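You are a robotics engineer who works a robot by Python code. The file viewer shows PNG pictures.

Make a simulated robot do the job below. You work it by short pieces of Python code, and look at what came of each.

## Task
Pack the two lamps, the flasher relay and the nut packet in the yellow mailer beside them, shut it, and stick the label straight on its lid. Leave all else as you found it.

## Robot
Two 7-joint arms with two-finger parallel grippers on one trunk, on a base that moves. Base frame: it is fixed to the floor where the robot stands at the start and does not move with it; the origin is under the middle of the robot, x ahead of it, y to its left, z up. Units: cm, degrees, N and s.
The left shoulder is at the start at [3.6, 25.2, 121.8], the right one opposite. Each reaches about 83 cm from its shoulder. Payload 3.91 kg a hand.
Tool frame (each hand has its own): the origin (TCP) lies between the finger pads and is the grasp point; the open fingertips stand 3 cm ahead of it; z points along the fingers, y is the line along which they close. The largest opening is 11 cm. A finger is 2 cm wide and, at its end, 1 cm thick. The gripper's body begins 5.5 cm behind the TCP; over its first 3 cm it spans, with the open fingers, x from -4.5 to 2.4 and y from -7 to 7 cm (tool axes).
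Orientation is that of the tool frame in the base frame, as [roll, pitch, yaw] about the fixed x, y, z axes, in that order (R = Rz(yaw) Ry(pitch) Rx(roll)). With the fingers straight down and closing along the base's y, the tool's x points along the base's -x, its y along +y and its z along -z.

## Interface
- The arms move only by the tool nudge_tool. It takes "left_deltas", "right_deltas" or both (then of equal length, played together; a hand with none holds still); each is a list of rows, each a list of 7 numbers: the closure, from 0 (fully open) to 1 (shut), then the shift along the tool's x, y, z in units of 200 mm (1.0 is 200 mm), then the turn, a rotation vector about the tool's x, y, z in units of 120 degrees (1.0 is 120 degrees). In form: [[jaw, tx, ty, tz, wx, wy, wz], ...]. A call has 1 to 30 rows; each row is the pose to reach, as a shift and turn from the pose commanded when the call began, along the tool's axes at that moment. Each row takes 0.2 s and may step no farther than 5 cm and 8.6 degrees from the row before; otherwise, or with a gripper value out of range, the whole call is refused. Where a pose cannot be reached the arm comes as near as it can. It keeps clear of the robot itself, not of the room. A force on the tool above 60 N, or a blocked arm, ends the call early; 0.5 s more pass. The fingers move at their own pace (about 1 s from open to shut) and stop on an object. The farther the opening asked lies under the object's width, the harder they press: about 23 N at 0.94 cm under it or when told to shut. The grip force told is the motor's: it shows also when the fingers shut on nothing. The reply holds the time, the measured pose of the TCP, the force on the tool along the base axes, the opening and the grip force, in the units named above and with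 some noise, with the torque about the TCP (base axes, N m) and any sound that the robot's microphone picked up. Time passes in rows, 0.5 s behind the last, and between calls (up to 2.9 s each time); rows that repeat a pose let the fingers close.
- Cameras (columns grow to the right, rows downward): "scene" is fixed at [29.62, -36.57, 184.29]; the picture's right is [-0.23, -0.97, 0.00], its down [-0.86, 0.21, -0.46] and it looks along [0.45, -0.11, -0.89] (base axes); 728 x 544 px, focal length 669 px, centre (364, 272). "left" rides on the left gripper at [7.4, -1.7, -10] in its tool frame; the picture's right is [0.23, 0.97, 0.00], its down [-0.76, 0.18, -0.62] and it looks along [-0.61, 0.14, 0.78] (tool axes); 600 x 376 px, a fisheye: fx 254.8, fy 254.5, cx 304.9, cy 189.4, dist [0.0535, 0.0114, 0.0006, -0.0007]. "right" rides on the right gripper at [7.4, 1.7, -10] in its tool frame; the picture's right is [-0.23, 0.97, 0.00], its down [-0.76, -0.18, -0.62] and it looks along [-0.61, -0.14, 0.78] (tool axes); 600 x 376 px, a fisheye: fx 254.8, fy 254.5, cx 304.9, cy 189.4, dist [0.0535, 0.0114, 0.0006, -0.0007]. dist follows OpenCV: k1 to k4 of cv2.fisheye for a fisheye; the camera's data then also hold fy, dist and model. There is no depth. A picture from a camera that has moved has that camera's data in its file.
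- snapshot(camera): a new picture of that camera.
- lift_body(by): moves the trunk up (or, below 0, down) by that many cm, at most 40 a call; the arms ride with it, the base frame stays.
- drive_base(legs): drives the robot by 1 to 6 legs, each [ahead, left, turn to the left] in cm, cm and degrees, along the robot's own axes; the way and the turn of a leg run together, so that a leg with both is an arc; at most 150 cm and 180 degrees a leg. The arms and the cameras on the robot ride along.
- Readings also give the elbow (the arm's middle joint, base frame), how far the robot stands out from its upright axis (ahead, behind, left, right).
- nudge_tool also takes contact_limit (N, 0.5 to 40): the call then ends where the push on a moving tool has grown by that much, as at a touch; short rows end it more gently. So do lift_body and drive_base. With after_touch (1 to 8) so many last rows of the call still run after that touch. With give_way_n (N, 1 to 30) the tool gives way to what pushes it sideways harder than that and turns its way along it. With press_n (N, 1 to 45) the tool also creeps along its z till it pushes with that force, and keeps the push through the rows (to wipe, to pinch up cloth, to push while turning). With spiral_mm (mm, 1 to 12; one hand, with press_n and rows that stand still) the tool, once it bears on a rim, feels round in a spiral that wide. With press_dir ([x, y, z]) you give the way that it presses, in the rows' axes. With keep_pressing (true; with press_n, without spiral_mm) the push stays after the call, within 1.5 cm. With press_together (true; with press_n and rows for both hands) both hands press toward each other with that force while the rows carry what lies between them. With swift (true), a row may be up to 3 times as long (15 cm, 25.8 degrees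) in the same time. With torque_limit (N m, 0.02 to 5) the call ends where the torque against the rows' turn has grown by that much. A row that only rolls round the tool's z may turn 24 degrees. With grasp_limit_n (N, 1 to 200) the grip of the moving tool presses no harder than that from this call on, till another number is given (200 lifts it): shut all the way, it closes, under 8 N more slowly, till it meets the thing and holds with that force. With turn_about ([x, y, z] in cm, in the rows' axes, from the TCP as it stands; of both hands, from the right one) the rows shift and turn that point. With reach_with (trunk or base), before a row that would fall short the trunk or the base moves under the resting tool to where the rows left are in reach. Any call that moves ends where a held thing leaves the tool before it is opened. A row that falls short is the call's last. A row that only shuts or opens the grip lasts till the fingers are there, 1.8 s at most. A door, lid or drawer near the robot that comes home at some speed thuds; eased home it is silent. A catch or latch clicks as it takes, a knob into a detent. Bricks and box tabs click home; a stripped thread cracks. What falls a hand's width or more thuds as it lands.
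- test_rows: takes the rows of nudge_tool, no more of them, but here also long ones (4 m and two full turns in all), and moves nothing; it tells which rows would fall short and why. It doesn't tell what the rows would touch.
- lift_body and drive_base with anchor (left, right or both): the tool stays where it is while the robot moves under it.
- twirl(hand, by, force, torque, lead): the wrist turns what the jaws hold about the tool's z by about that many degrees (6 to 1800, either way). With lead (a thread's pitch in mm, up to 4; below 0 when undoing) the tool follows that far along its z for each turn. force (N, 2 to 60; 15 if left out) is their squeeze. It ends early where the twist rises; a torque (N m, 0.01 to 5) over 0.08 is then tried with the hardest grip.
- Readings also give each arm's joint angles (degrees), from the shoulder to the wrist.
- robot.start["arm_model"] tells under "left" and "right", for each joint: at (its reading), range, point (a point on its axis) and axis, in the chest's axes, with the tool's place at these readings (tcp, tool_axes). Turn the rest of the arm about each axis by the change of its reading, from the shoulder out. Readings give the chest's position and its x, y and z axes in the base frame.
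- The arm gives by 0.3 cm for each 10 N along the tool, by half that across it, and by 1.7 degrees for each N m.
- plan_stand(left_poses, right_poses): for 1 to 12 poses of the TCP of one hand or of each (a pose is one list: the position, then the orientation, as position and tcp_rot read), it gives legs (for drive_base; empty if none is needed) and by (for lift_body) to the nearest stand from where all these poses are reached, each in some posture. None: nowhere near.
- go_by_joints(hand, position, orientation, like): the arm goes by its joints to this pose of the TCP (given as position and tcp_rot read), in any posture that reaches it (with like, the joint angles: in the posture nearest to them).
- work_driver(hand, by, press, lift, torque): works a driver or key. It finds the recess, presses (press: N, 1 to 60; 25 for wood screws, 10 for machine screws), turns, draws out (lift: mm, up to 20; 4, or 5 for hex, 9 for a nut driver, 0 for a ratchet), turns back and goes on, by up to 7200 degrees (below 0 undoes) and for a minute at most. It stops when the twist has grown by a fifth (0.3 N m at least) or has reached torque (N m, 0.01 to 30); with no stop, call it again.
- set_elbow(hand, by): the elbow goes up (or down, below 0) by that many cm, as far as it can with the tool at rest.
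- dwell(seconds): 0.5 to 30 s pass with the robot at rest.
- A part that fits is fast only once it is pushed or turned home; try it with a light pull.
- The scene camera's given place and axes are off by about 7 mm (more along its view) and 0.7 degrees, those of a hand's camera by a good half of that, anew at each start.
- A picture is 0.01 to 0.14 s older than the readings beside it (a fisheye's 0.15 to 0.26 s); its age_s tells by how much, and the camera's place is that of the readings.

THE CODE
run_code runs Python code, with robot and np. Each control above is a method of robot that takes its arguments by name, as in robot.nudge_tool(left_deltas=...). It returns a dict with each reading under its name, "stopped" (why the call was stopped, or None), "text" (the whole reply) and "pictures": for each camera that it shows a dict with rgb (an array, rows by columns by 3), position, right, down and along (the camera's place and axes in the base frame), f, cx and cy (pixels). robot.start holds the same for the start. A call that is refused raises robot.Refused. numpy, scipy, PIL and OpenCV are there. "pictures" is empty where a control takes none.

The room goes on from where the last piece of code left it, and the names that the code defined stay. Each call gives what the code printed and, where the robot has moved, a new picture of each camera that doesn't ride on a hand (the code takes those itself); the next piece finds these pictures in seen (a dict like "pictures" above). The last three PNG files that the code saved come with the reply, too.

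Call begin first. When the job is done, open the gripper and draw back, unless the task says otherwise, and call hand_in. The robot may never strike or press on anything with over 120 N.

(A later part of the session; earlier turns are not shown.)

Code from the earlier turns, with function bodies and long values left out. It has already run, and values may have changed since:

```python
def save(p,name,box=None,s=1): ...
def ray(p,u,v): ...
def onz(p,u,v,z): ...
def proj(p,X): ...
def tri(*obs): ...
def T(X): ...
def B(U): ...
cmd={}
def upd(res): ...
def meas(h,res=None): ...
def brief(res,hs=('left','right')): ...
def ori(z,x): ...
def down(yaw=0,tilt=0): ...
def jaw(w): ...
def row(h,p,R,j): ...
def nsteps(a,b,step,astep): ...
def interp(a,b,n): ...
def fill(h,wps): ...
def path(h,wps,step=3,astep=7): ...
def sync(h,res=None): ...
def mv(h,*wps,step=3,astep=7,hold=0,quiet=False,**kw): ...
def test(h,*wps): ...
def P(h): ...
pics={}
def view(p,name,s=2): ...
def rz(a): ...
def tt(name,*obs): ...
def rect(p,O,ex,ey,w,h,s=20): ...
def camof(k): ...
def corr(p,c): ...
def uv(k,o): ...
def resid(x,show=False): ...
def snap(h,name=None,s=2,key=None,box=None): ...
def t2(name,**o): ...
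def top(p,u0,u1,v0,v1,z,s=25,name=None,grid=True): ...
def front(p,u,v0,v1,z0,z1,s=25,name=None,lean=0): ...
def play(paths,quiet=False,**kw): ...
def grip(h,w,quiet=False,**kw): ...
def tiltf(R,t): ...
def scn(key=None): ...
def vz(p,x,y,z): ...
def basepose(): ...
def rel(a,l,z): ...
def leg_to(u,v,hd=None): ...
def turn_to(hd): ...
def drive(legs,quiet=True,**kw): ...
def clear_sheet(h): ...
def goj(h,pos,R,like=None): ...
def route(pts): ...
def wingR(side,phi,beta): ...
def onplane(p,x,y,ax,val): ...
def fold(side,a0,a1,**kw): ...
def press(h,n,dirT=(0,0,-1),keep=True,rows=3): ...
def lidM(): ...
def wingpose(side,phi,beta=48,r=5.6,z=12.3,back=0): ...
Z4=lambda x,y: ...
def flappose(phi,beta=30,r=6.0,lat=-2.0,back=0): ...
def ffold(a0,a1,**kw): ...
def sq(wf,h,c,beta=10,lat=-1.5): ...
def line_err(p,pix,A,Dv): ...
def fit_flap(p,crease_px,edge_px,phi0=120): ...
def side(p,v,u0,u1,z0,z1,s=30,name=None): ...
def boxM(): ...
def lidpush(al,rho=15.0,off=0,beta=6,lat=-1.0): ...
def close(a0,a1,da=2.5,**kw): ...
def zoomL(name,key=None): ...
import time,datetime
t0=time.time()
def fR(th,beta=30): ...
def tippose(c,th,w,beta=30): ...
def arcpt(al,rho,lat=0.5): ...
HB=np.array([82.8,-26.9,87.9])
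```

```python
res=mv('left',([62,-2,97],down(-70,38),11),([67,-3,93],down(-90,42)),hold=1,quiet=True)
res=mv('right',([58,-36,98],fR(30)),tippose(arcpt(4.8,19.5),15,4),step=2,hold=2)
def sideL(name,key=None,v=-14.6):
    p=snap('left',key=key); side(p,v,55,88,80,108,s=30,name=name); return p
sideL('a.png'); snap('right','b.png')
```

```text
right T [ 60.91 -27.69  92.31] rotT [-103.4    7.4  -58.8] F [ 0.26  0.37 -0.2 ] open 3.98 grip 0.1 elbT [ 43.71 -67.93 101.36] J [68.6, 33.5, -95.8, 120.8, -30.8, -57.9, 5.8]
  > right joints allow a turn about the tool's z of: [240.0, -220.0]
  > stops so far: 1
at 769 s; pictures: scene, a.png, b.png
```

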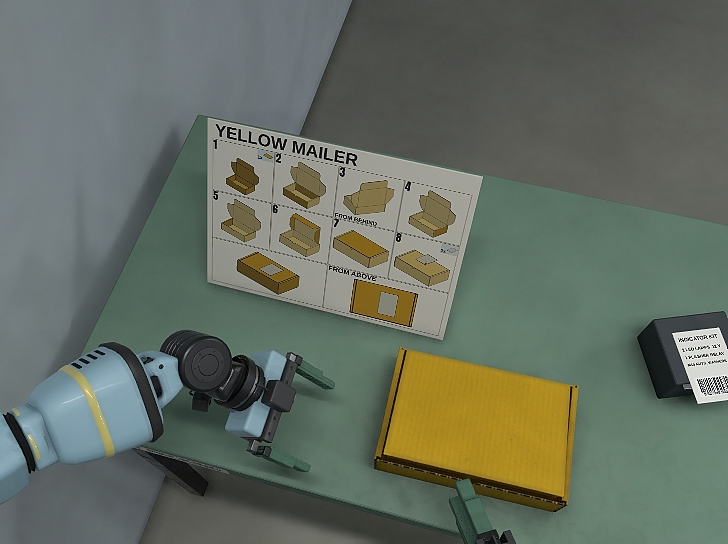

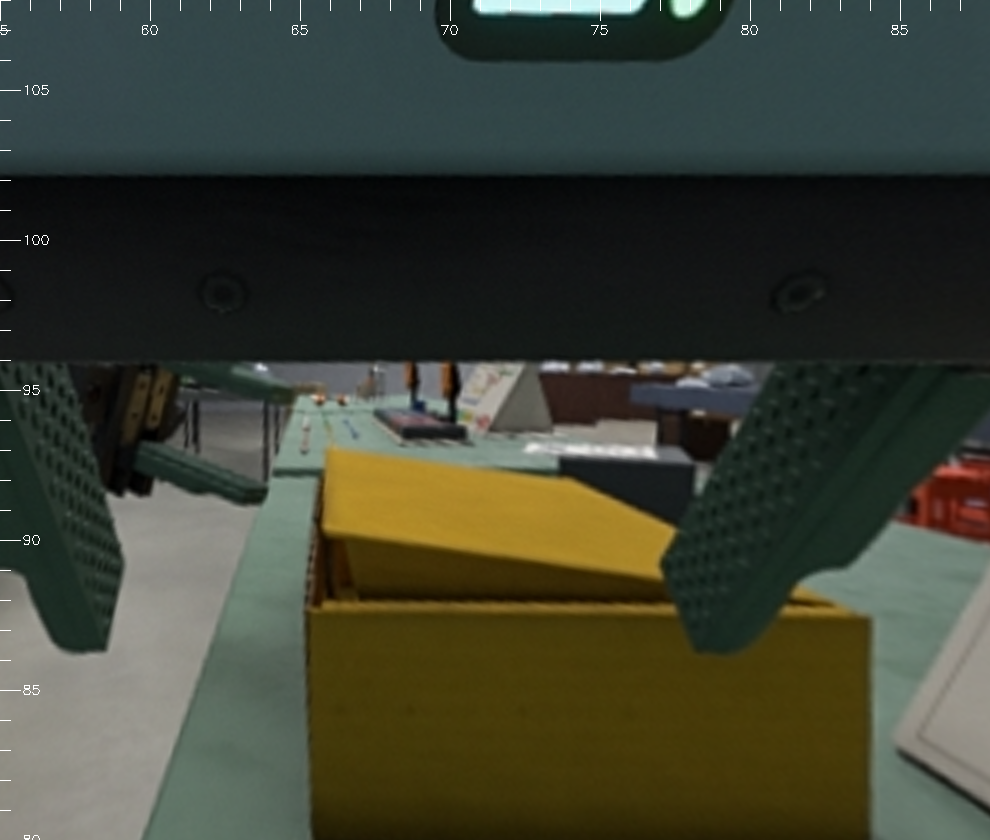

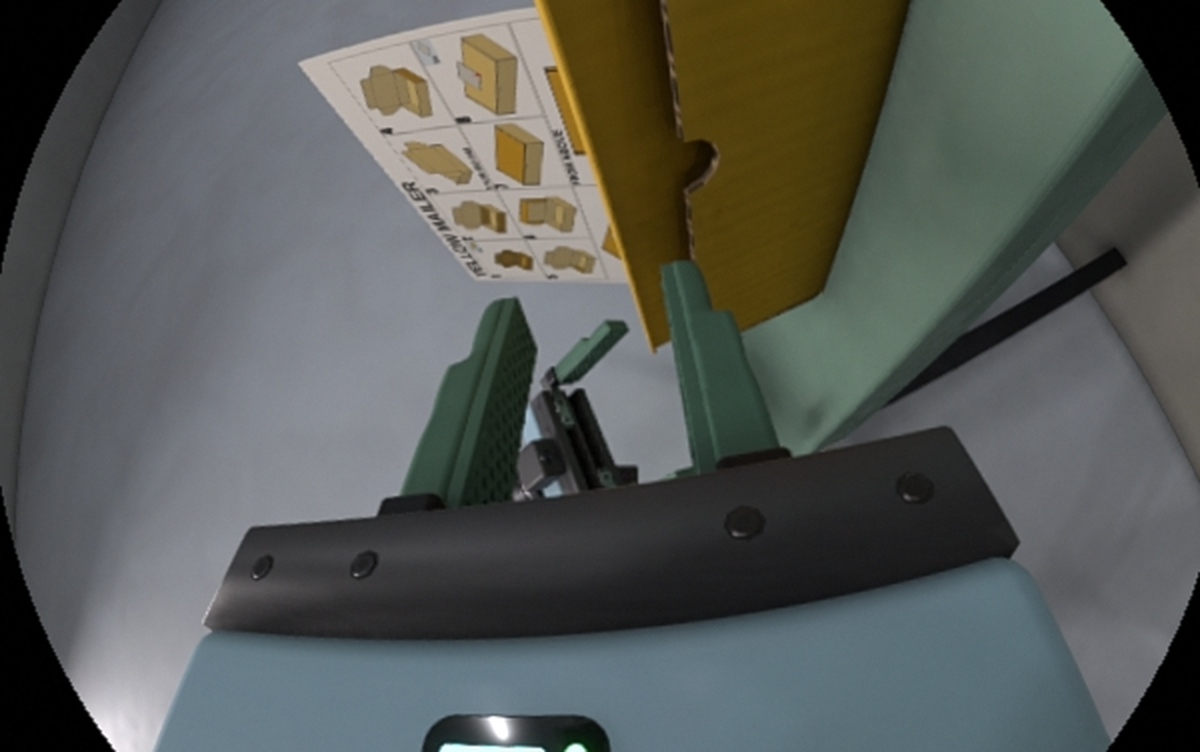

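```python
res=mv('right',tippose(arcpt(4.6,17.3),15,4),step=0.8,hold=1,quiet=True)
res=mv('right',tippose(arcpt(4.6,16.3),15,4),step=0.25,hold=3)
res=mv('right',*[tippose(arcpt(a,16.3-0.012*(a-4.6)),15,4) for a in np.arange(6,21,2)],hold=3)
sideL('a.png'); snap('right','b.png')
```

```text
right T [ 64.   -27.82  91.9 ] rotT [-103.     7.4  -59.1] F [-1.58  0.39 -0.6 ] open 4.02 grip 0.2 elbT [ 44.9  -67.95 102.31] J [70.7, 32.9, -95.0, 115.7, -29.9, -53.8, 7.9]
  > right joints allow a turn about the tool's z of: [240.0, -230.0]
  > stops so far: 1
right T [ 65.38 -27.73  96.22] rotT [-103.2    7.4  -58.6] F [-1.8  -1.09  0.1 ] open 4.02 grip 0.1 elbT [ 46.25 -67.94 104.53] J [76.4, 33.5, -93.8, 118.8, -21.8, -54.4, 4.9]
  > right joints allow a turn about the tool's z of: [220.0, -230.0]
  > stops so far: 1
at 774 s; pictures: scene, a.png, b.png
```

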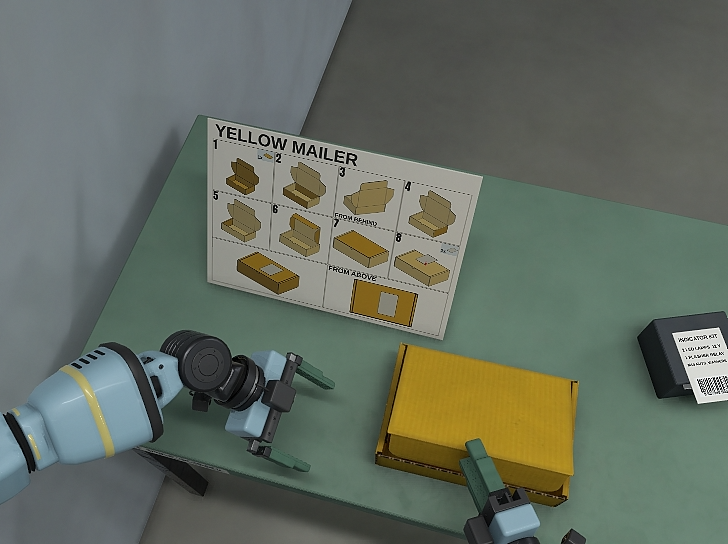

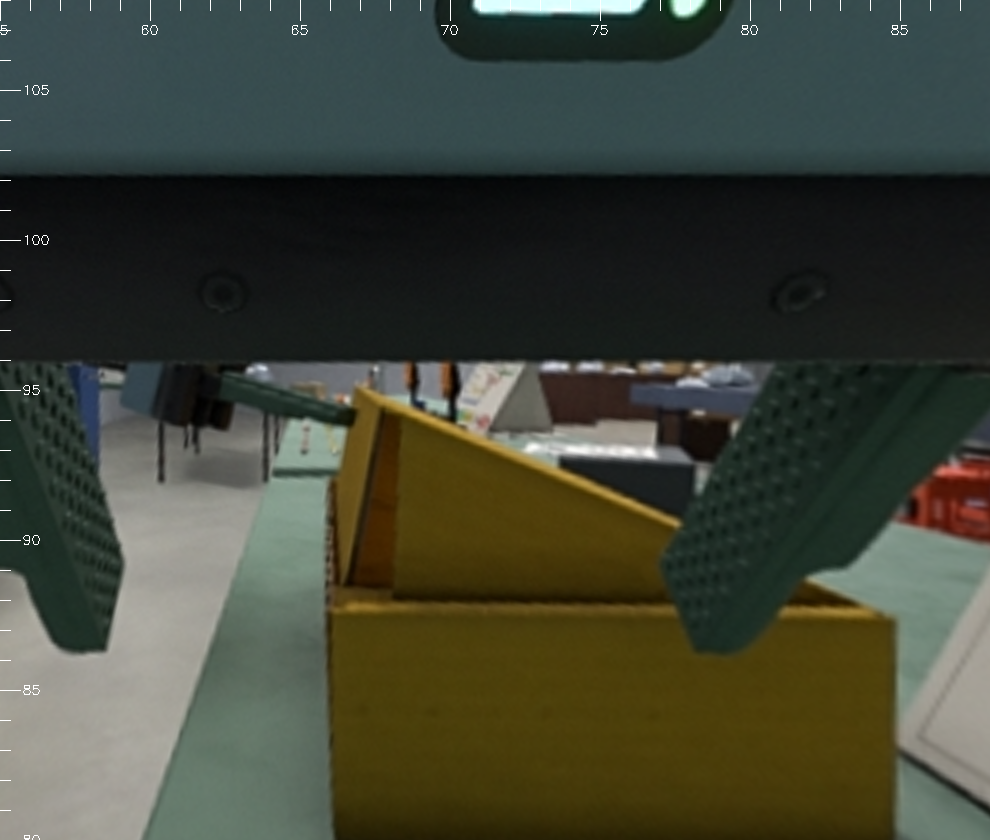

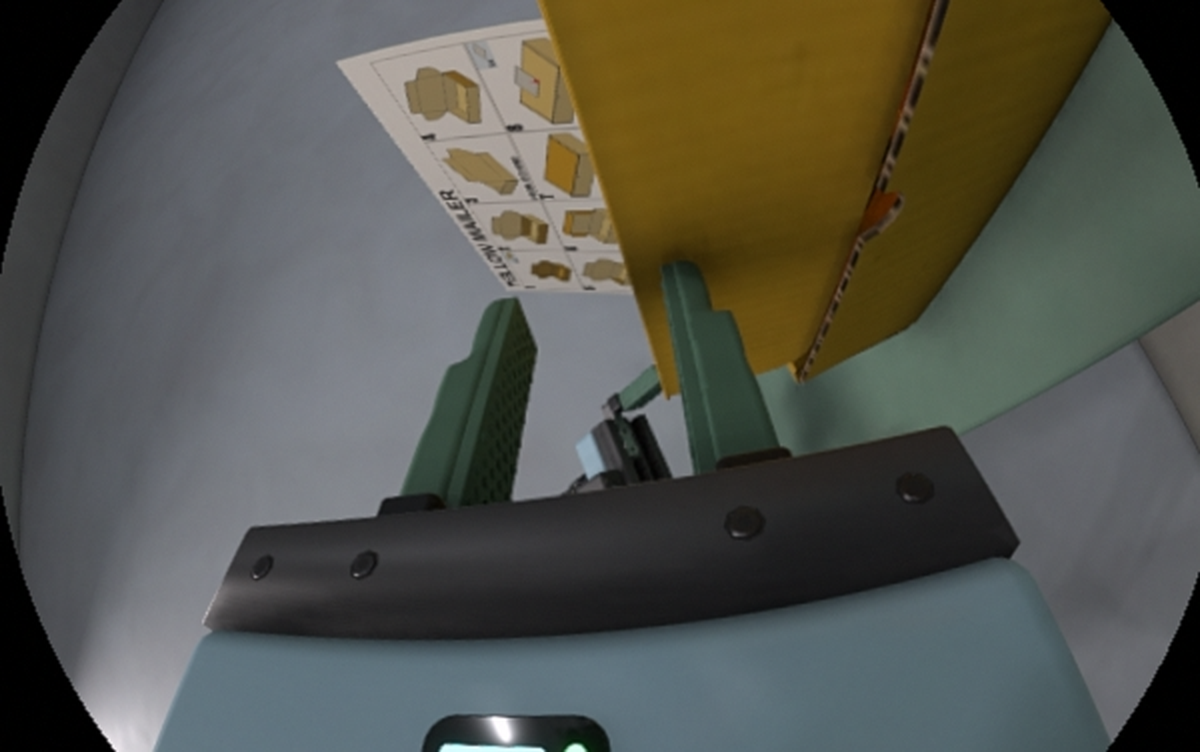

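```python
c=T(cmd['right'][0]+cmd['right'][1]@np.array([1,2,3.0])); print(c)
HB=np.array([83.55,-26.9,87.9]); d=c-HB; r0=np.hypot(d[0],d[2]); a0=np.degrees(np.arctan2(d[2],-d[0])); print(r0,a0)
res=mv('right',*[tippose(arcpt(a,r0-0.008*(a-a0)),15+0.4*(a-a0),4) for a in np.arange(a0+2,a0+30,2)],hold=3)
res=mv('left',([69,0,101],down(-90,42)),hold=2,quiet=True)
sideL('a.png'); snap('right','b.png')
```

```text
[ 67.82 -27.    93.48]
16.687854338547627 19.537873403675423
right T [ 70.66 -27.44 103.23] rotT [-113.1   13.2  -60.6] F [ 0.66  0.25 -0.6 ] open 4.02 grip 0.0 elbT [ 50.05 -67.86 112.55] J [92.6, 32.6, -90.7, 115.9, 10.7, -51.4, -1.3]
  > right joints allow a turn about the tool's z of: [220.0, -240.0]
  > stops so far: 1
at 779 s; pictures: scene, a.png, b.png
```

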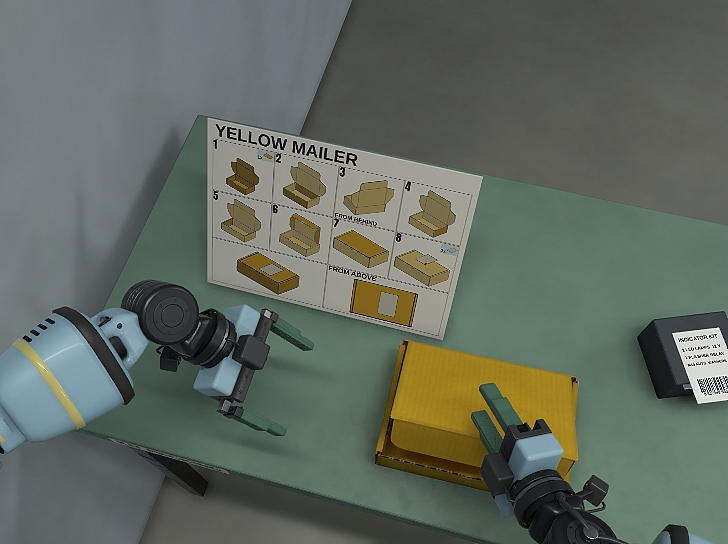

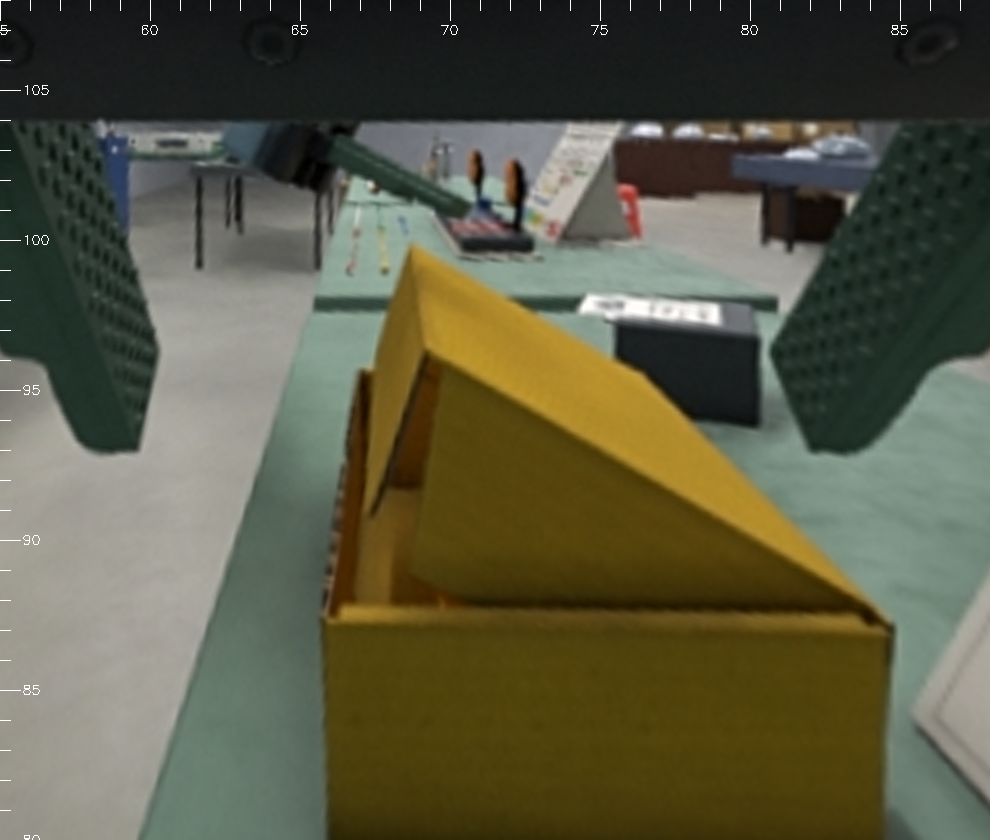

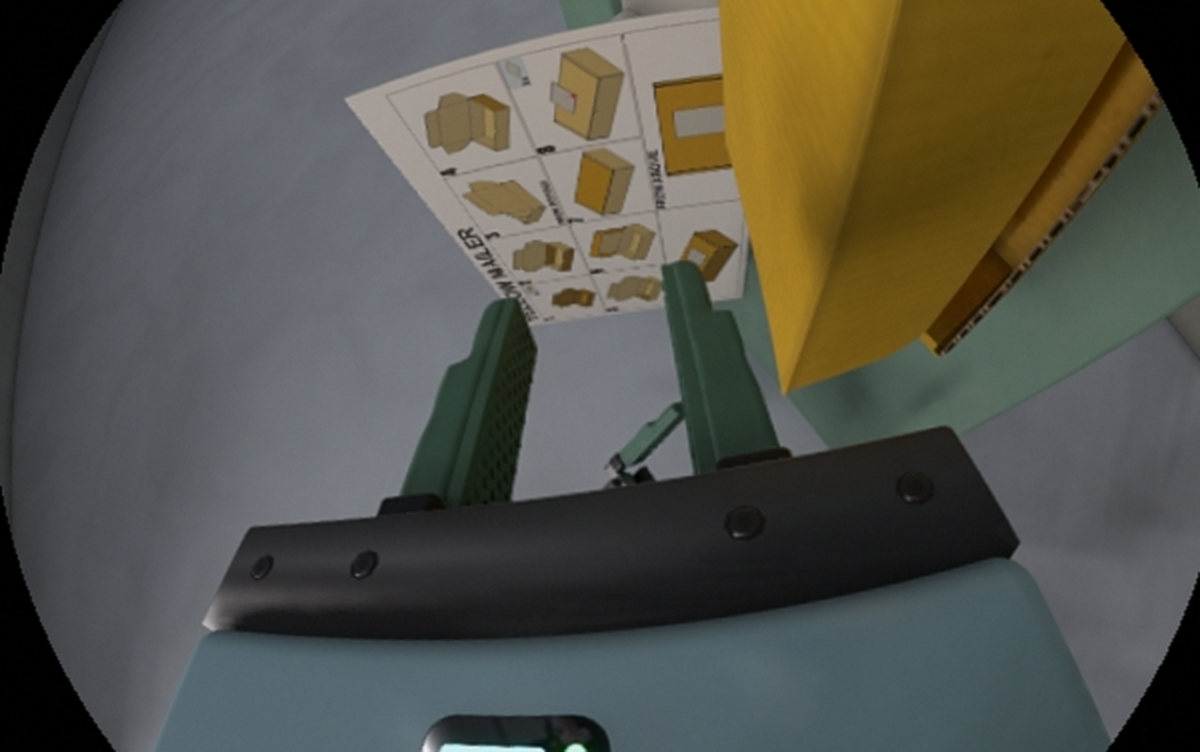

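```python
HB=np.array([83.7,-26.9,87.9])
res=mv('right',tippose([64.5,-27,98],20,9),tippose([64.0,-27,90.0],10,9),step=2,hold=1,quiet=True)
res=mv('right',tippose([65.5,-27,89.7],10,9),step=0.8,hold=2,quiet=True)
snap('right','a.png')
res=mv('right',tippose([69.3,-27,89.25],10,9),step=0.5,hold=2,contact_limit=2.5)
snap('right','b.png'); sideL('c.png',v=-27)
```

```text
right T [ 67.12 -27.62  94.12] rotT [-98.8   5.2 -58.4] F [ 0.37 -0.26  0.1 ] open 9.02 grip 0.1 elbT [ 46.26 -67.18 103.98] J [75.2, 31.9, -96.0, 112.3, -32.0, -52.0, 10.8]
  > right joints allow a turn about the tool's z of: [250.0, -230.0]
  > stops so far: 1
at 785 s; pictures: scene, a.png, b.png, c.png
```

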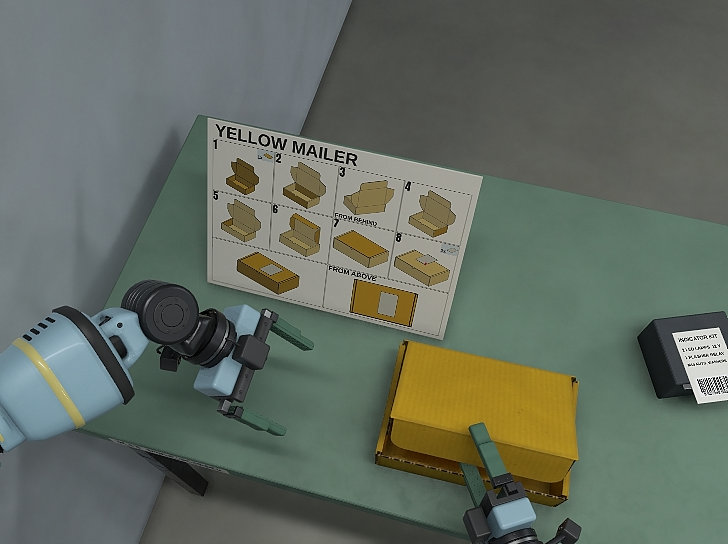

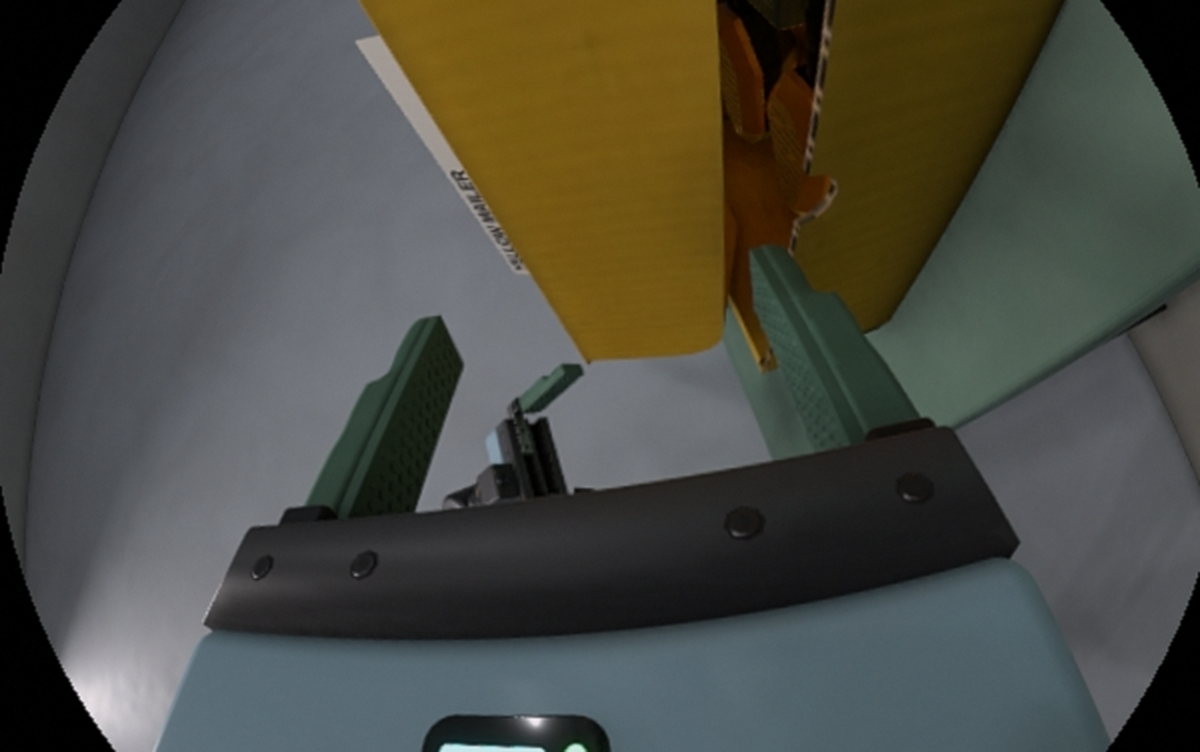

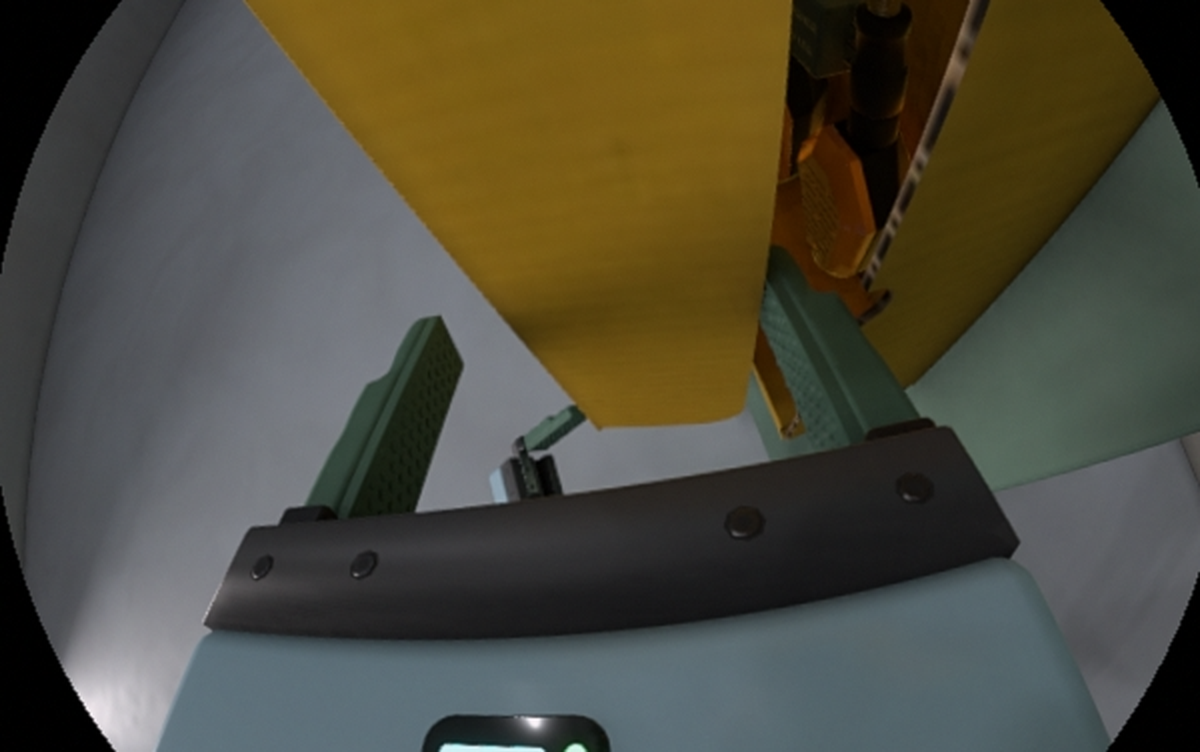

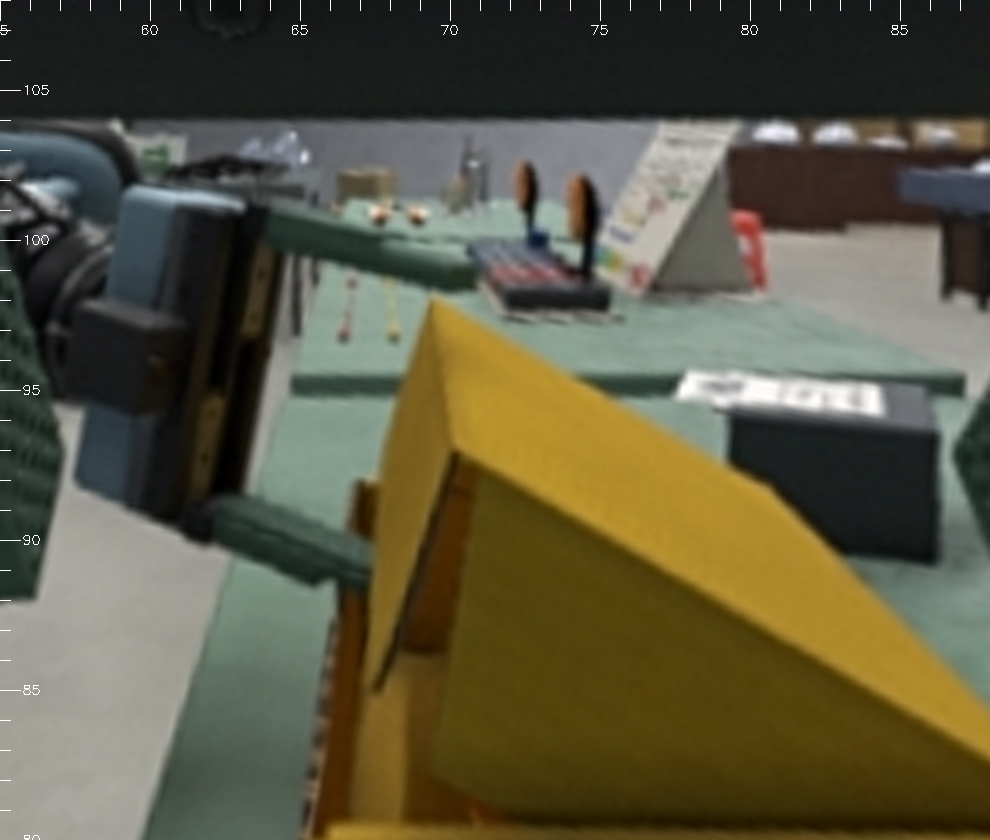

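```python
def hook(g,th,ins,w,rho=16.5):
    t=np.radians(th); return tippose(arcpt(g,rho,lat=0)+ins*(boxM()@np.array([np.cos(t),0,-np.sin(t)])),th,w)
wp=[hook(g,10-(g-7)*0.8,min(2.0+(g-7)*0.06,3.0),9) for g in np.arange(7,48,2.5)]
test('right',*wp[::3],wp[-1])
res=mv('right',*wp[:9],hold=2)
sideL('a.png',v=-14.6)
if not res['bad']: res=mv('right',*wp[9:],hold=2)
res=mv('left',([72,0,106],down(-90,42)),hold=2,quiet=True)
sideL('b.png',v=-14.6); snap('right','c.png')
```

```text
every row is in reach
right T [ 68.43 -28.09 100.04] rotT [-84.9  -3.  -58.2] F [-0.41 -1.13  0.1 ] open 9.03 grip 0.3 elbT [ 46.32 -67.62 105.04] J [76.8, 32.7, -94.8, 112.4, -46.9, -53.2, 12.4]
  > right joints allow a turn about the tool's z of: [290.0, -220.0]
  > stops so far: 1
right T [ 70.98 -27.97 103.95] rotT [-70.4 -11.  -60.1] F [ 0.06  0.72 -1.  ] open 9.03 grip 0.2 elbT [ 46.98 -66.8  105.01] J [77.5, 30.8, -93.3, 105.0, -65.5, -52.9, 19.1]
  > right joints allow a turn about the tool's z of: [340.0, -220.0]
  > stops so far: 1
at 790 s; pictures: scene, a.png, b.png, c.png
```

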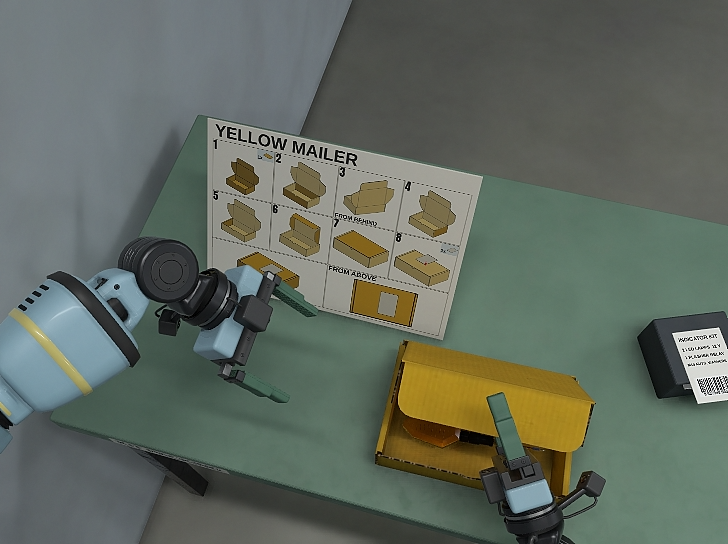

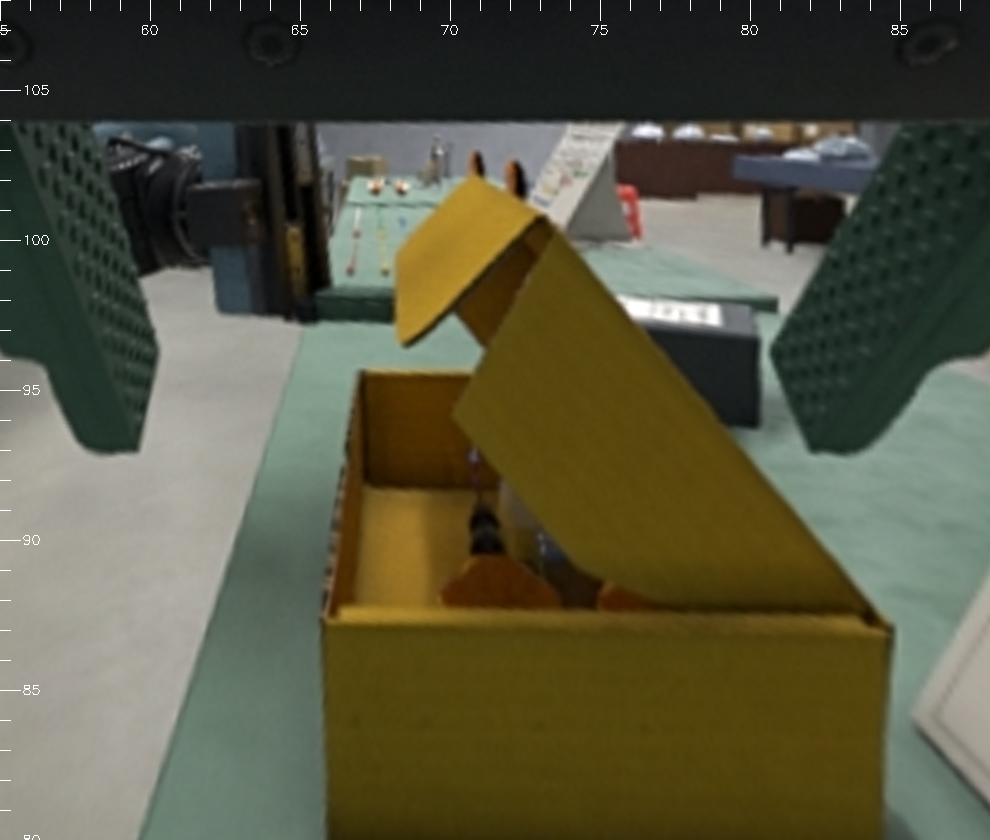

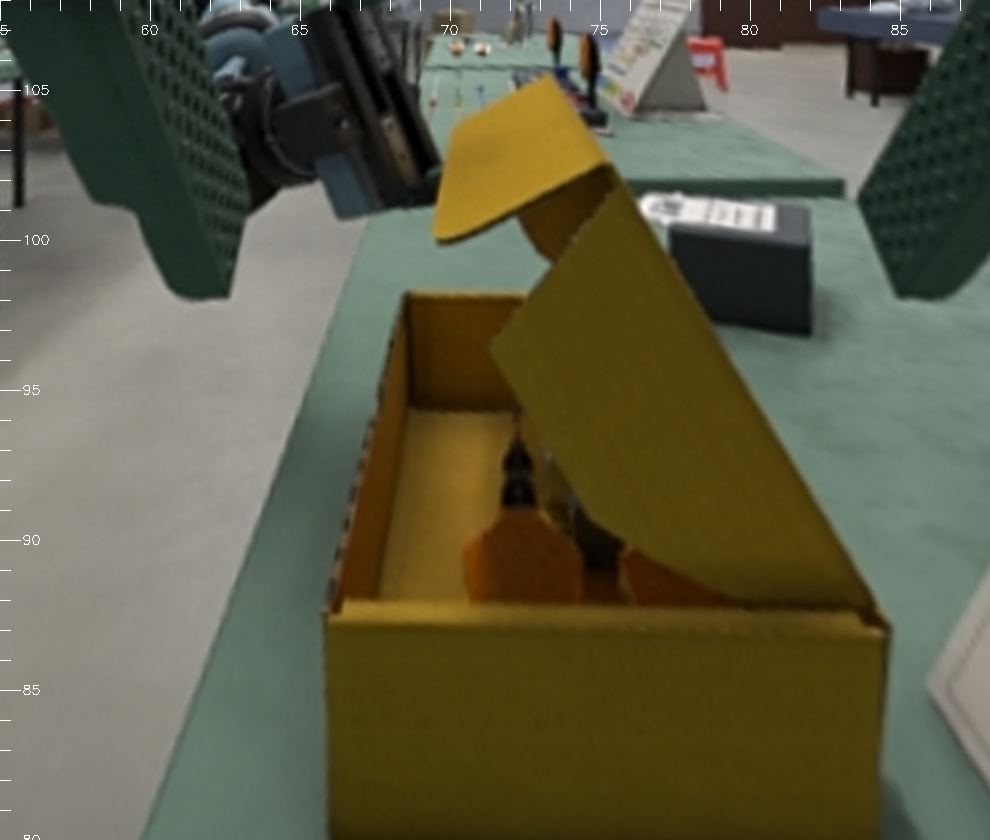

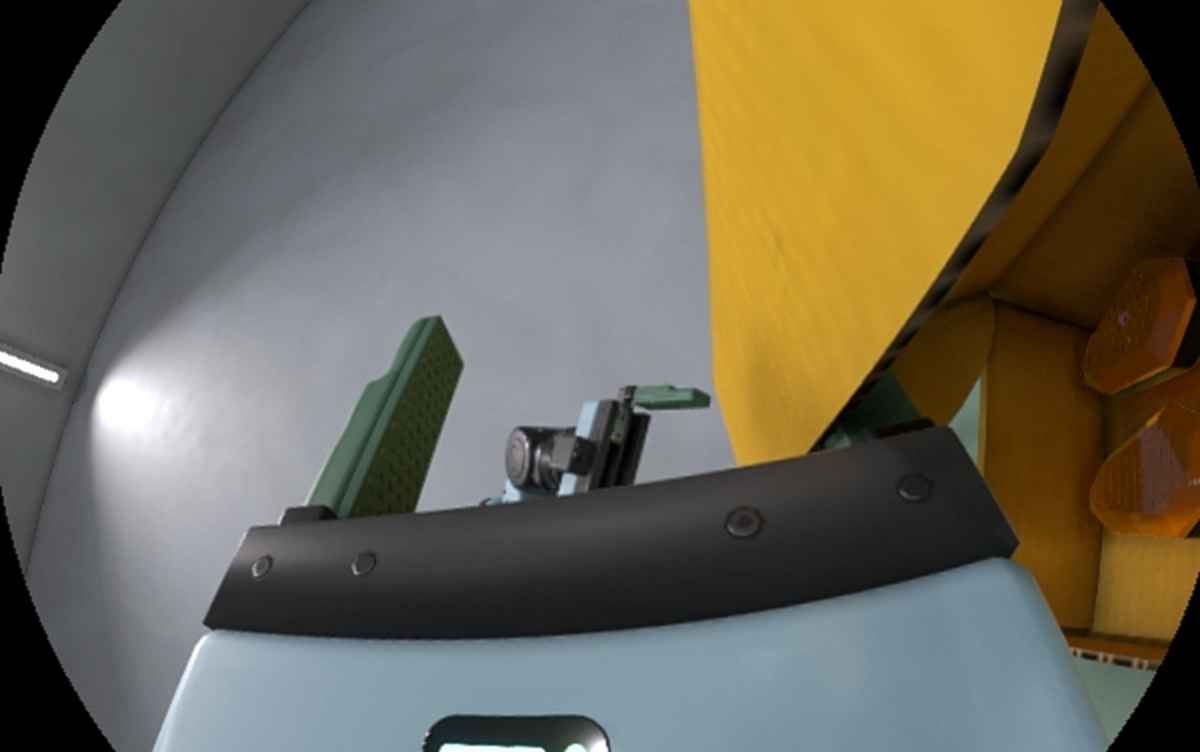

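```python
Cc=np.array([75.75,-26.9,102.45])
def fpose(th,r=5.9,w=0.3,lat=-1.0,C=None):
    C=Cc if C is None else C
    t=np.radians(th);R=fR(th);er=boxM()@np.array([-np.cos(t),0,np.sin(t)])
    return C+r*er+boxM()@[0,lat,0]-T(R[:,1])*(w/2-0.15),R,w
print(fpose(-28,w=9)[0],P('right'))
res=mv('right',fpose(-28,w=9),step=0.4,astep=2,hold=2)
res=mv('right',*[fpose(-28,w=w) for w in np.arange(8.3,0.9,-0.7)],hold=2)
sideL('a.png',v=-14.8); snap('right','b.png')
```

```text
[ 68.54 -28.15 103.52] [ 70.98 -27.97 103.95]
right T [ 68.21 -28.11 103.58] rotT [-65.5 -13.4 -61.2] F [ 0.31  0.06 -1.2 ] open 9.05 grip 1.0 elbT [ 46.65 -66.87 103.78] J [74.6, 31.0, -94.4, 105.9, -74.0, -56.5, 19.5]
  > right joints allow a turn about the tool's z of: [150.0, -210.0]
  > stops so far: 1
right T [ 70.41 -28.12 100.11] rotT [-65.  -13.8 -60.9] F [-0.28  0.3  -0.2 ] open 1.34 grip 0.5 elbT [ 46.54 -65.21 103.49] J [73.9, 28.5, -96.3, 96.9, -79.8, -56.9, 27.7]
  > right joints allow a turn about the tool's z of: [140.0, -210.0]
  > stops so far: 1
at 795 s; pictures: scene, a.png, b.png
```

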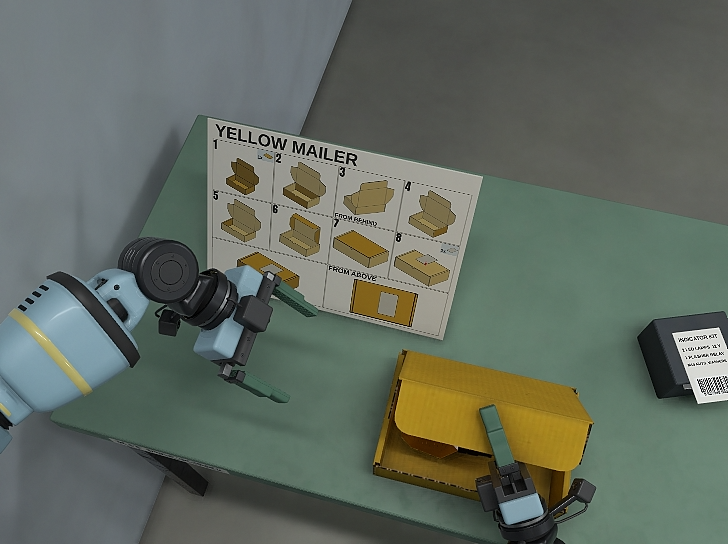

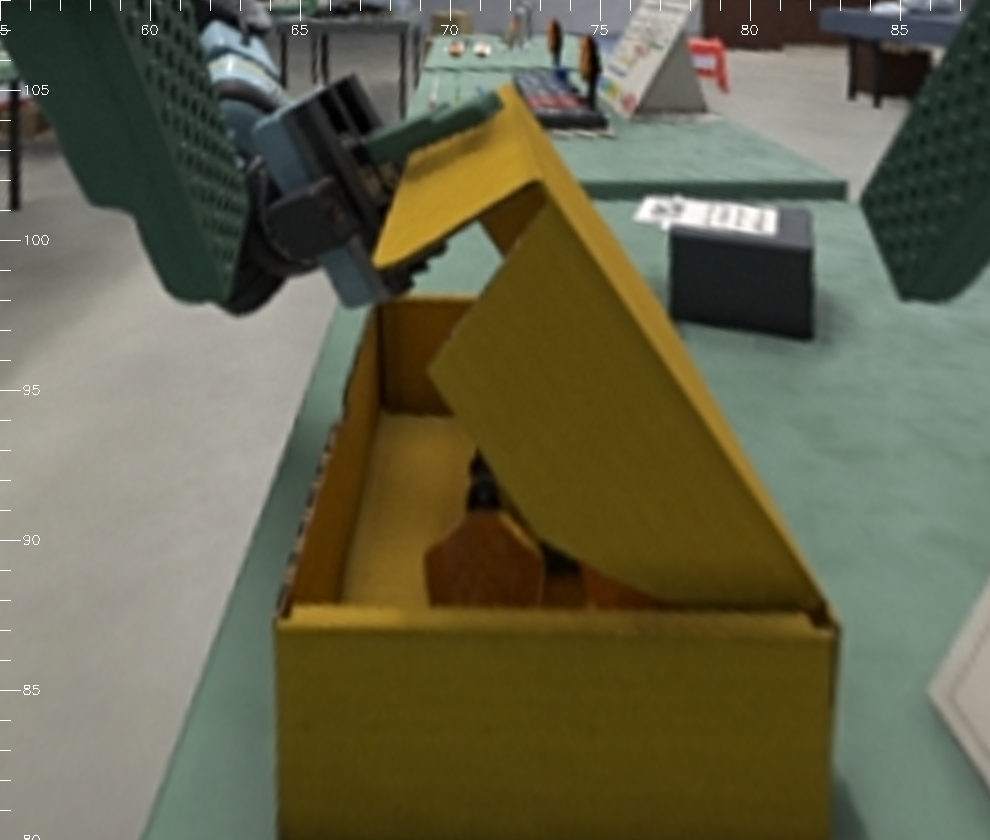

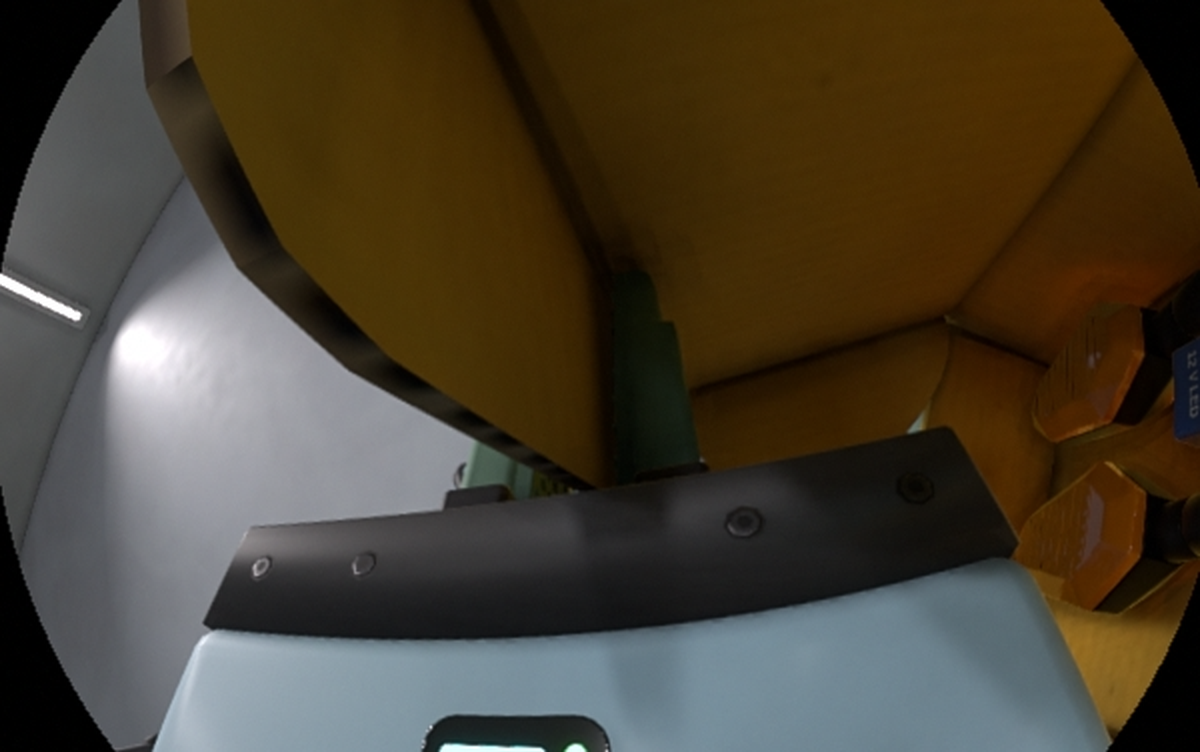

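```python
res=grip('right',0)
robot.dwell(seconds=0.6)
sideL('a.png',key='l39',v=-14.8)
save(scn('s10'),'b.png',(360,300,620,530),4)
top(pics['s10'],60,90,-48,-6,87.9,s=28,name='c.png');
```

```text
right T [ 70.44 -28.17 100.2 ] rotT [-65.  -13.9 -61. ] F [-1.29 -0.14  0.7 ] open 0.23 grip 22.9 elbT [ 46.32 -65.47 102.87] J [73.9, 28.4, -96.2, 96.7, -79.8, -56.9, 27.7]
  > right joints allow a turn about the tool's z of: [140.0, -210.0]
  > stops so far: 1
at 797 s; pictures: scene, a.png, b.png, c.png
```

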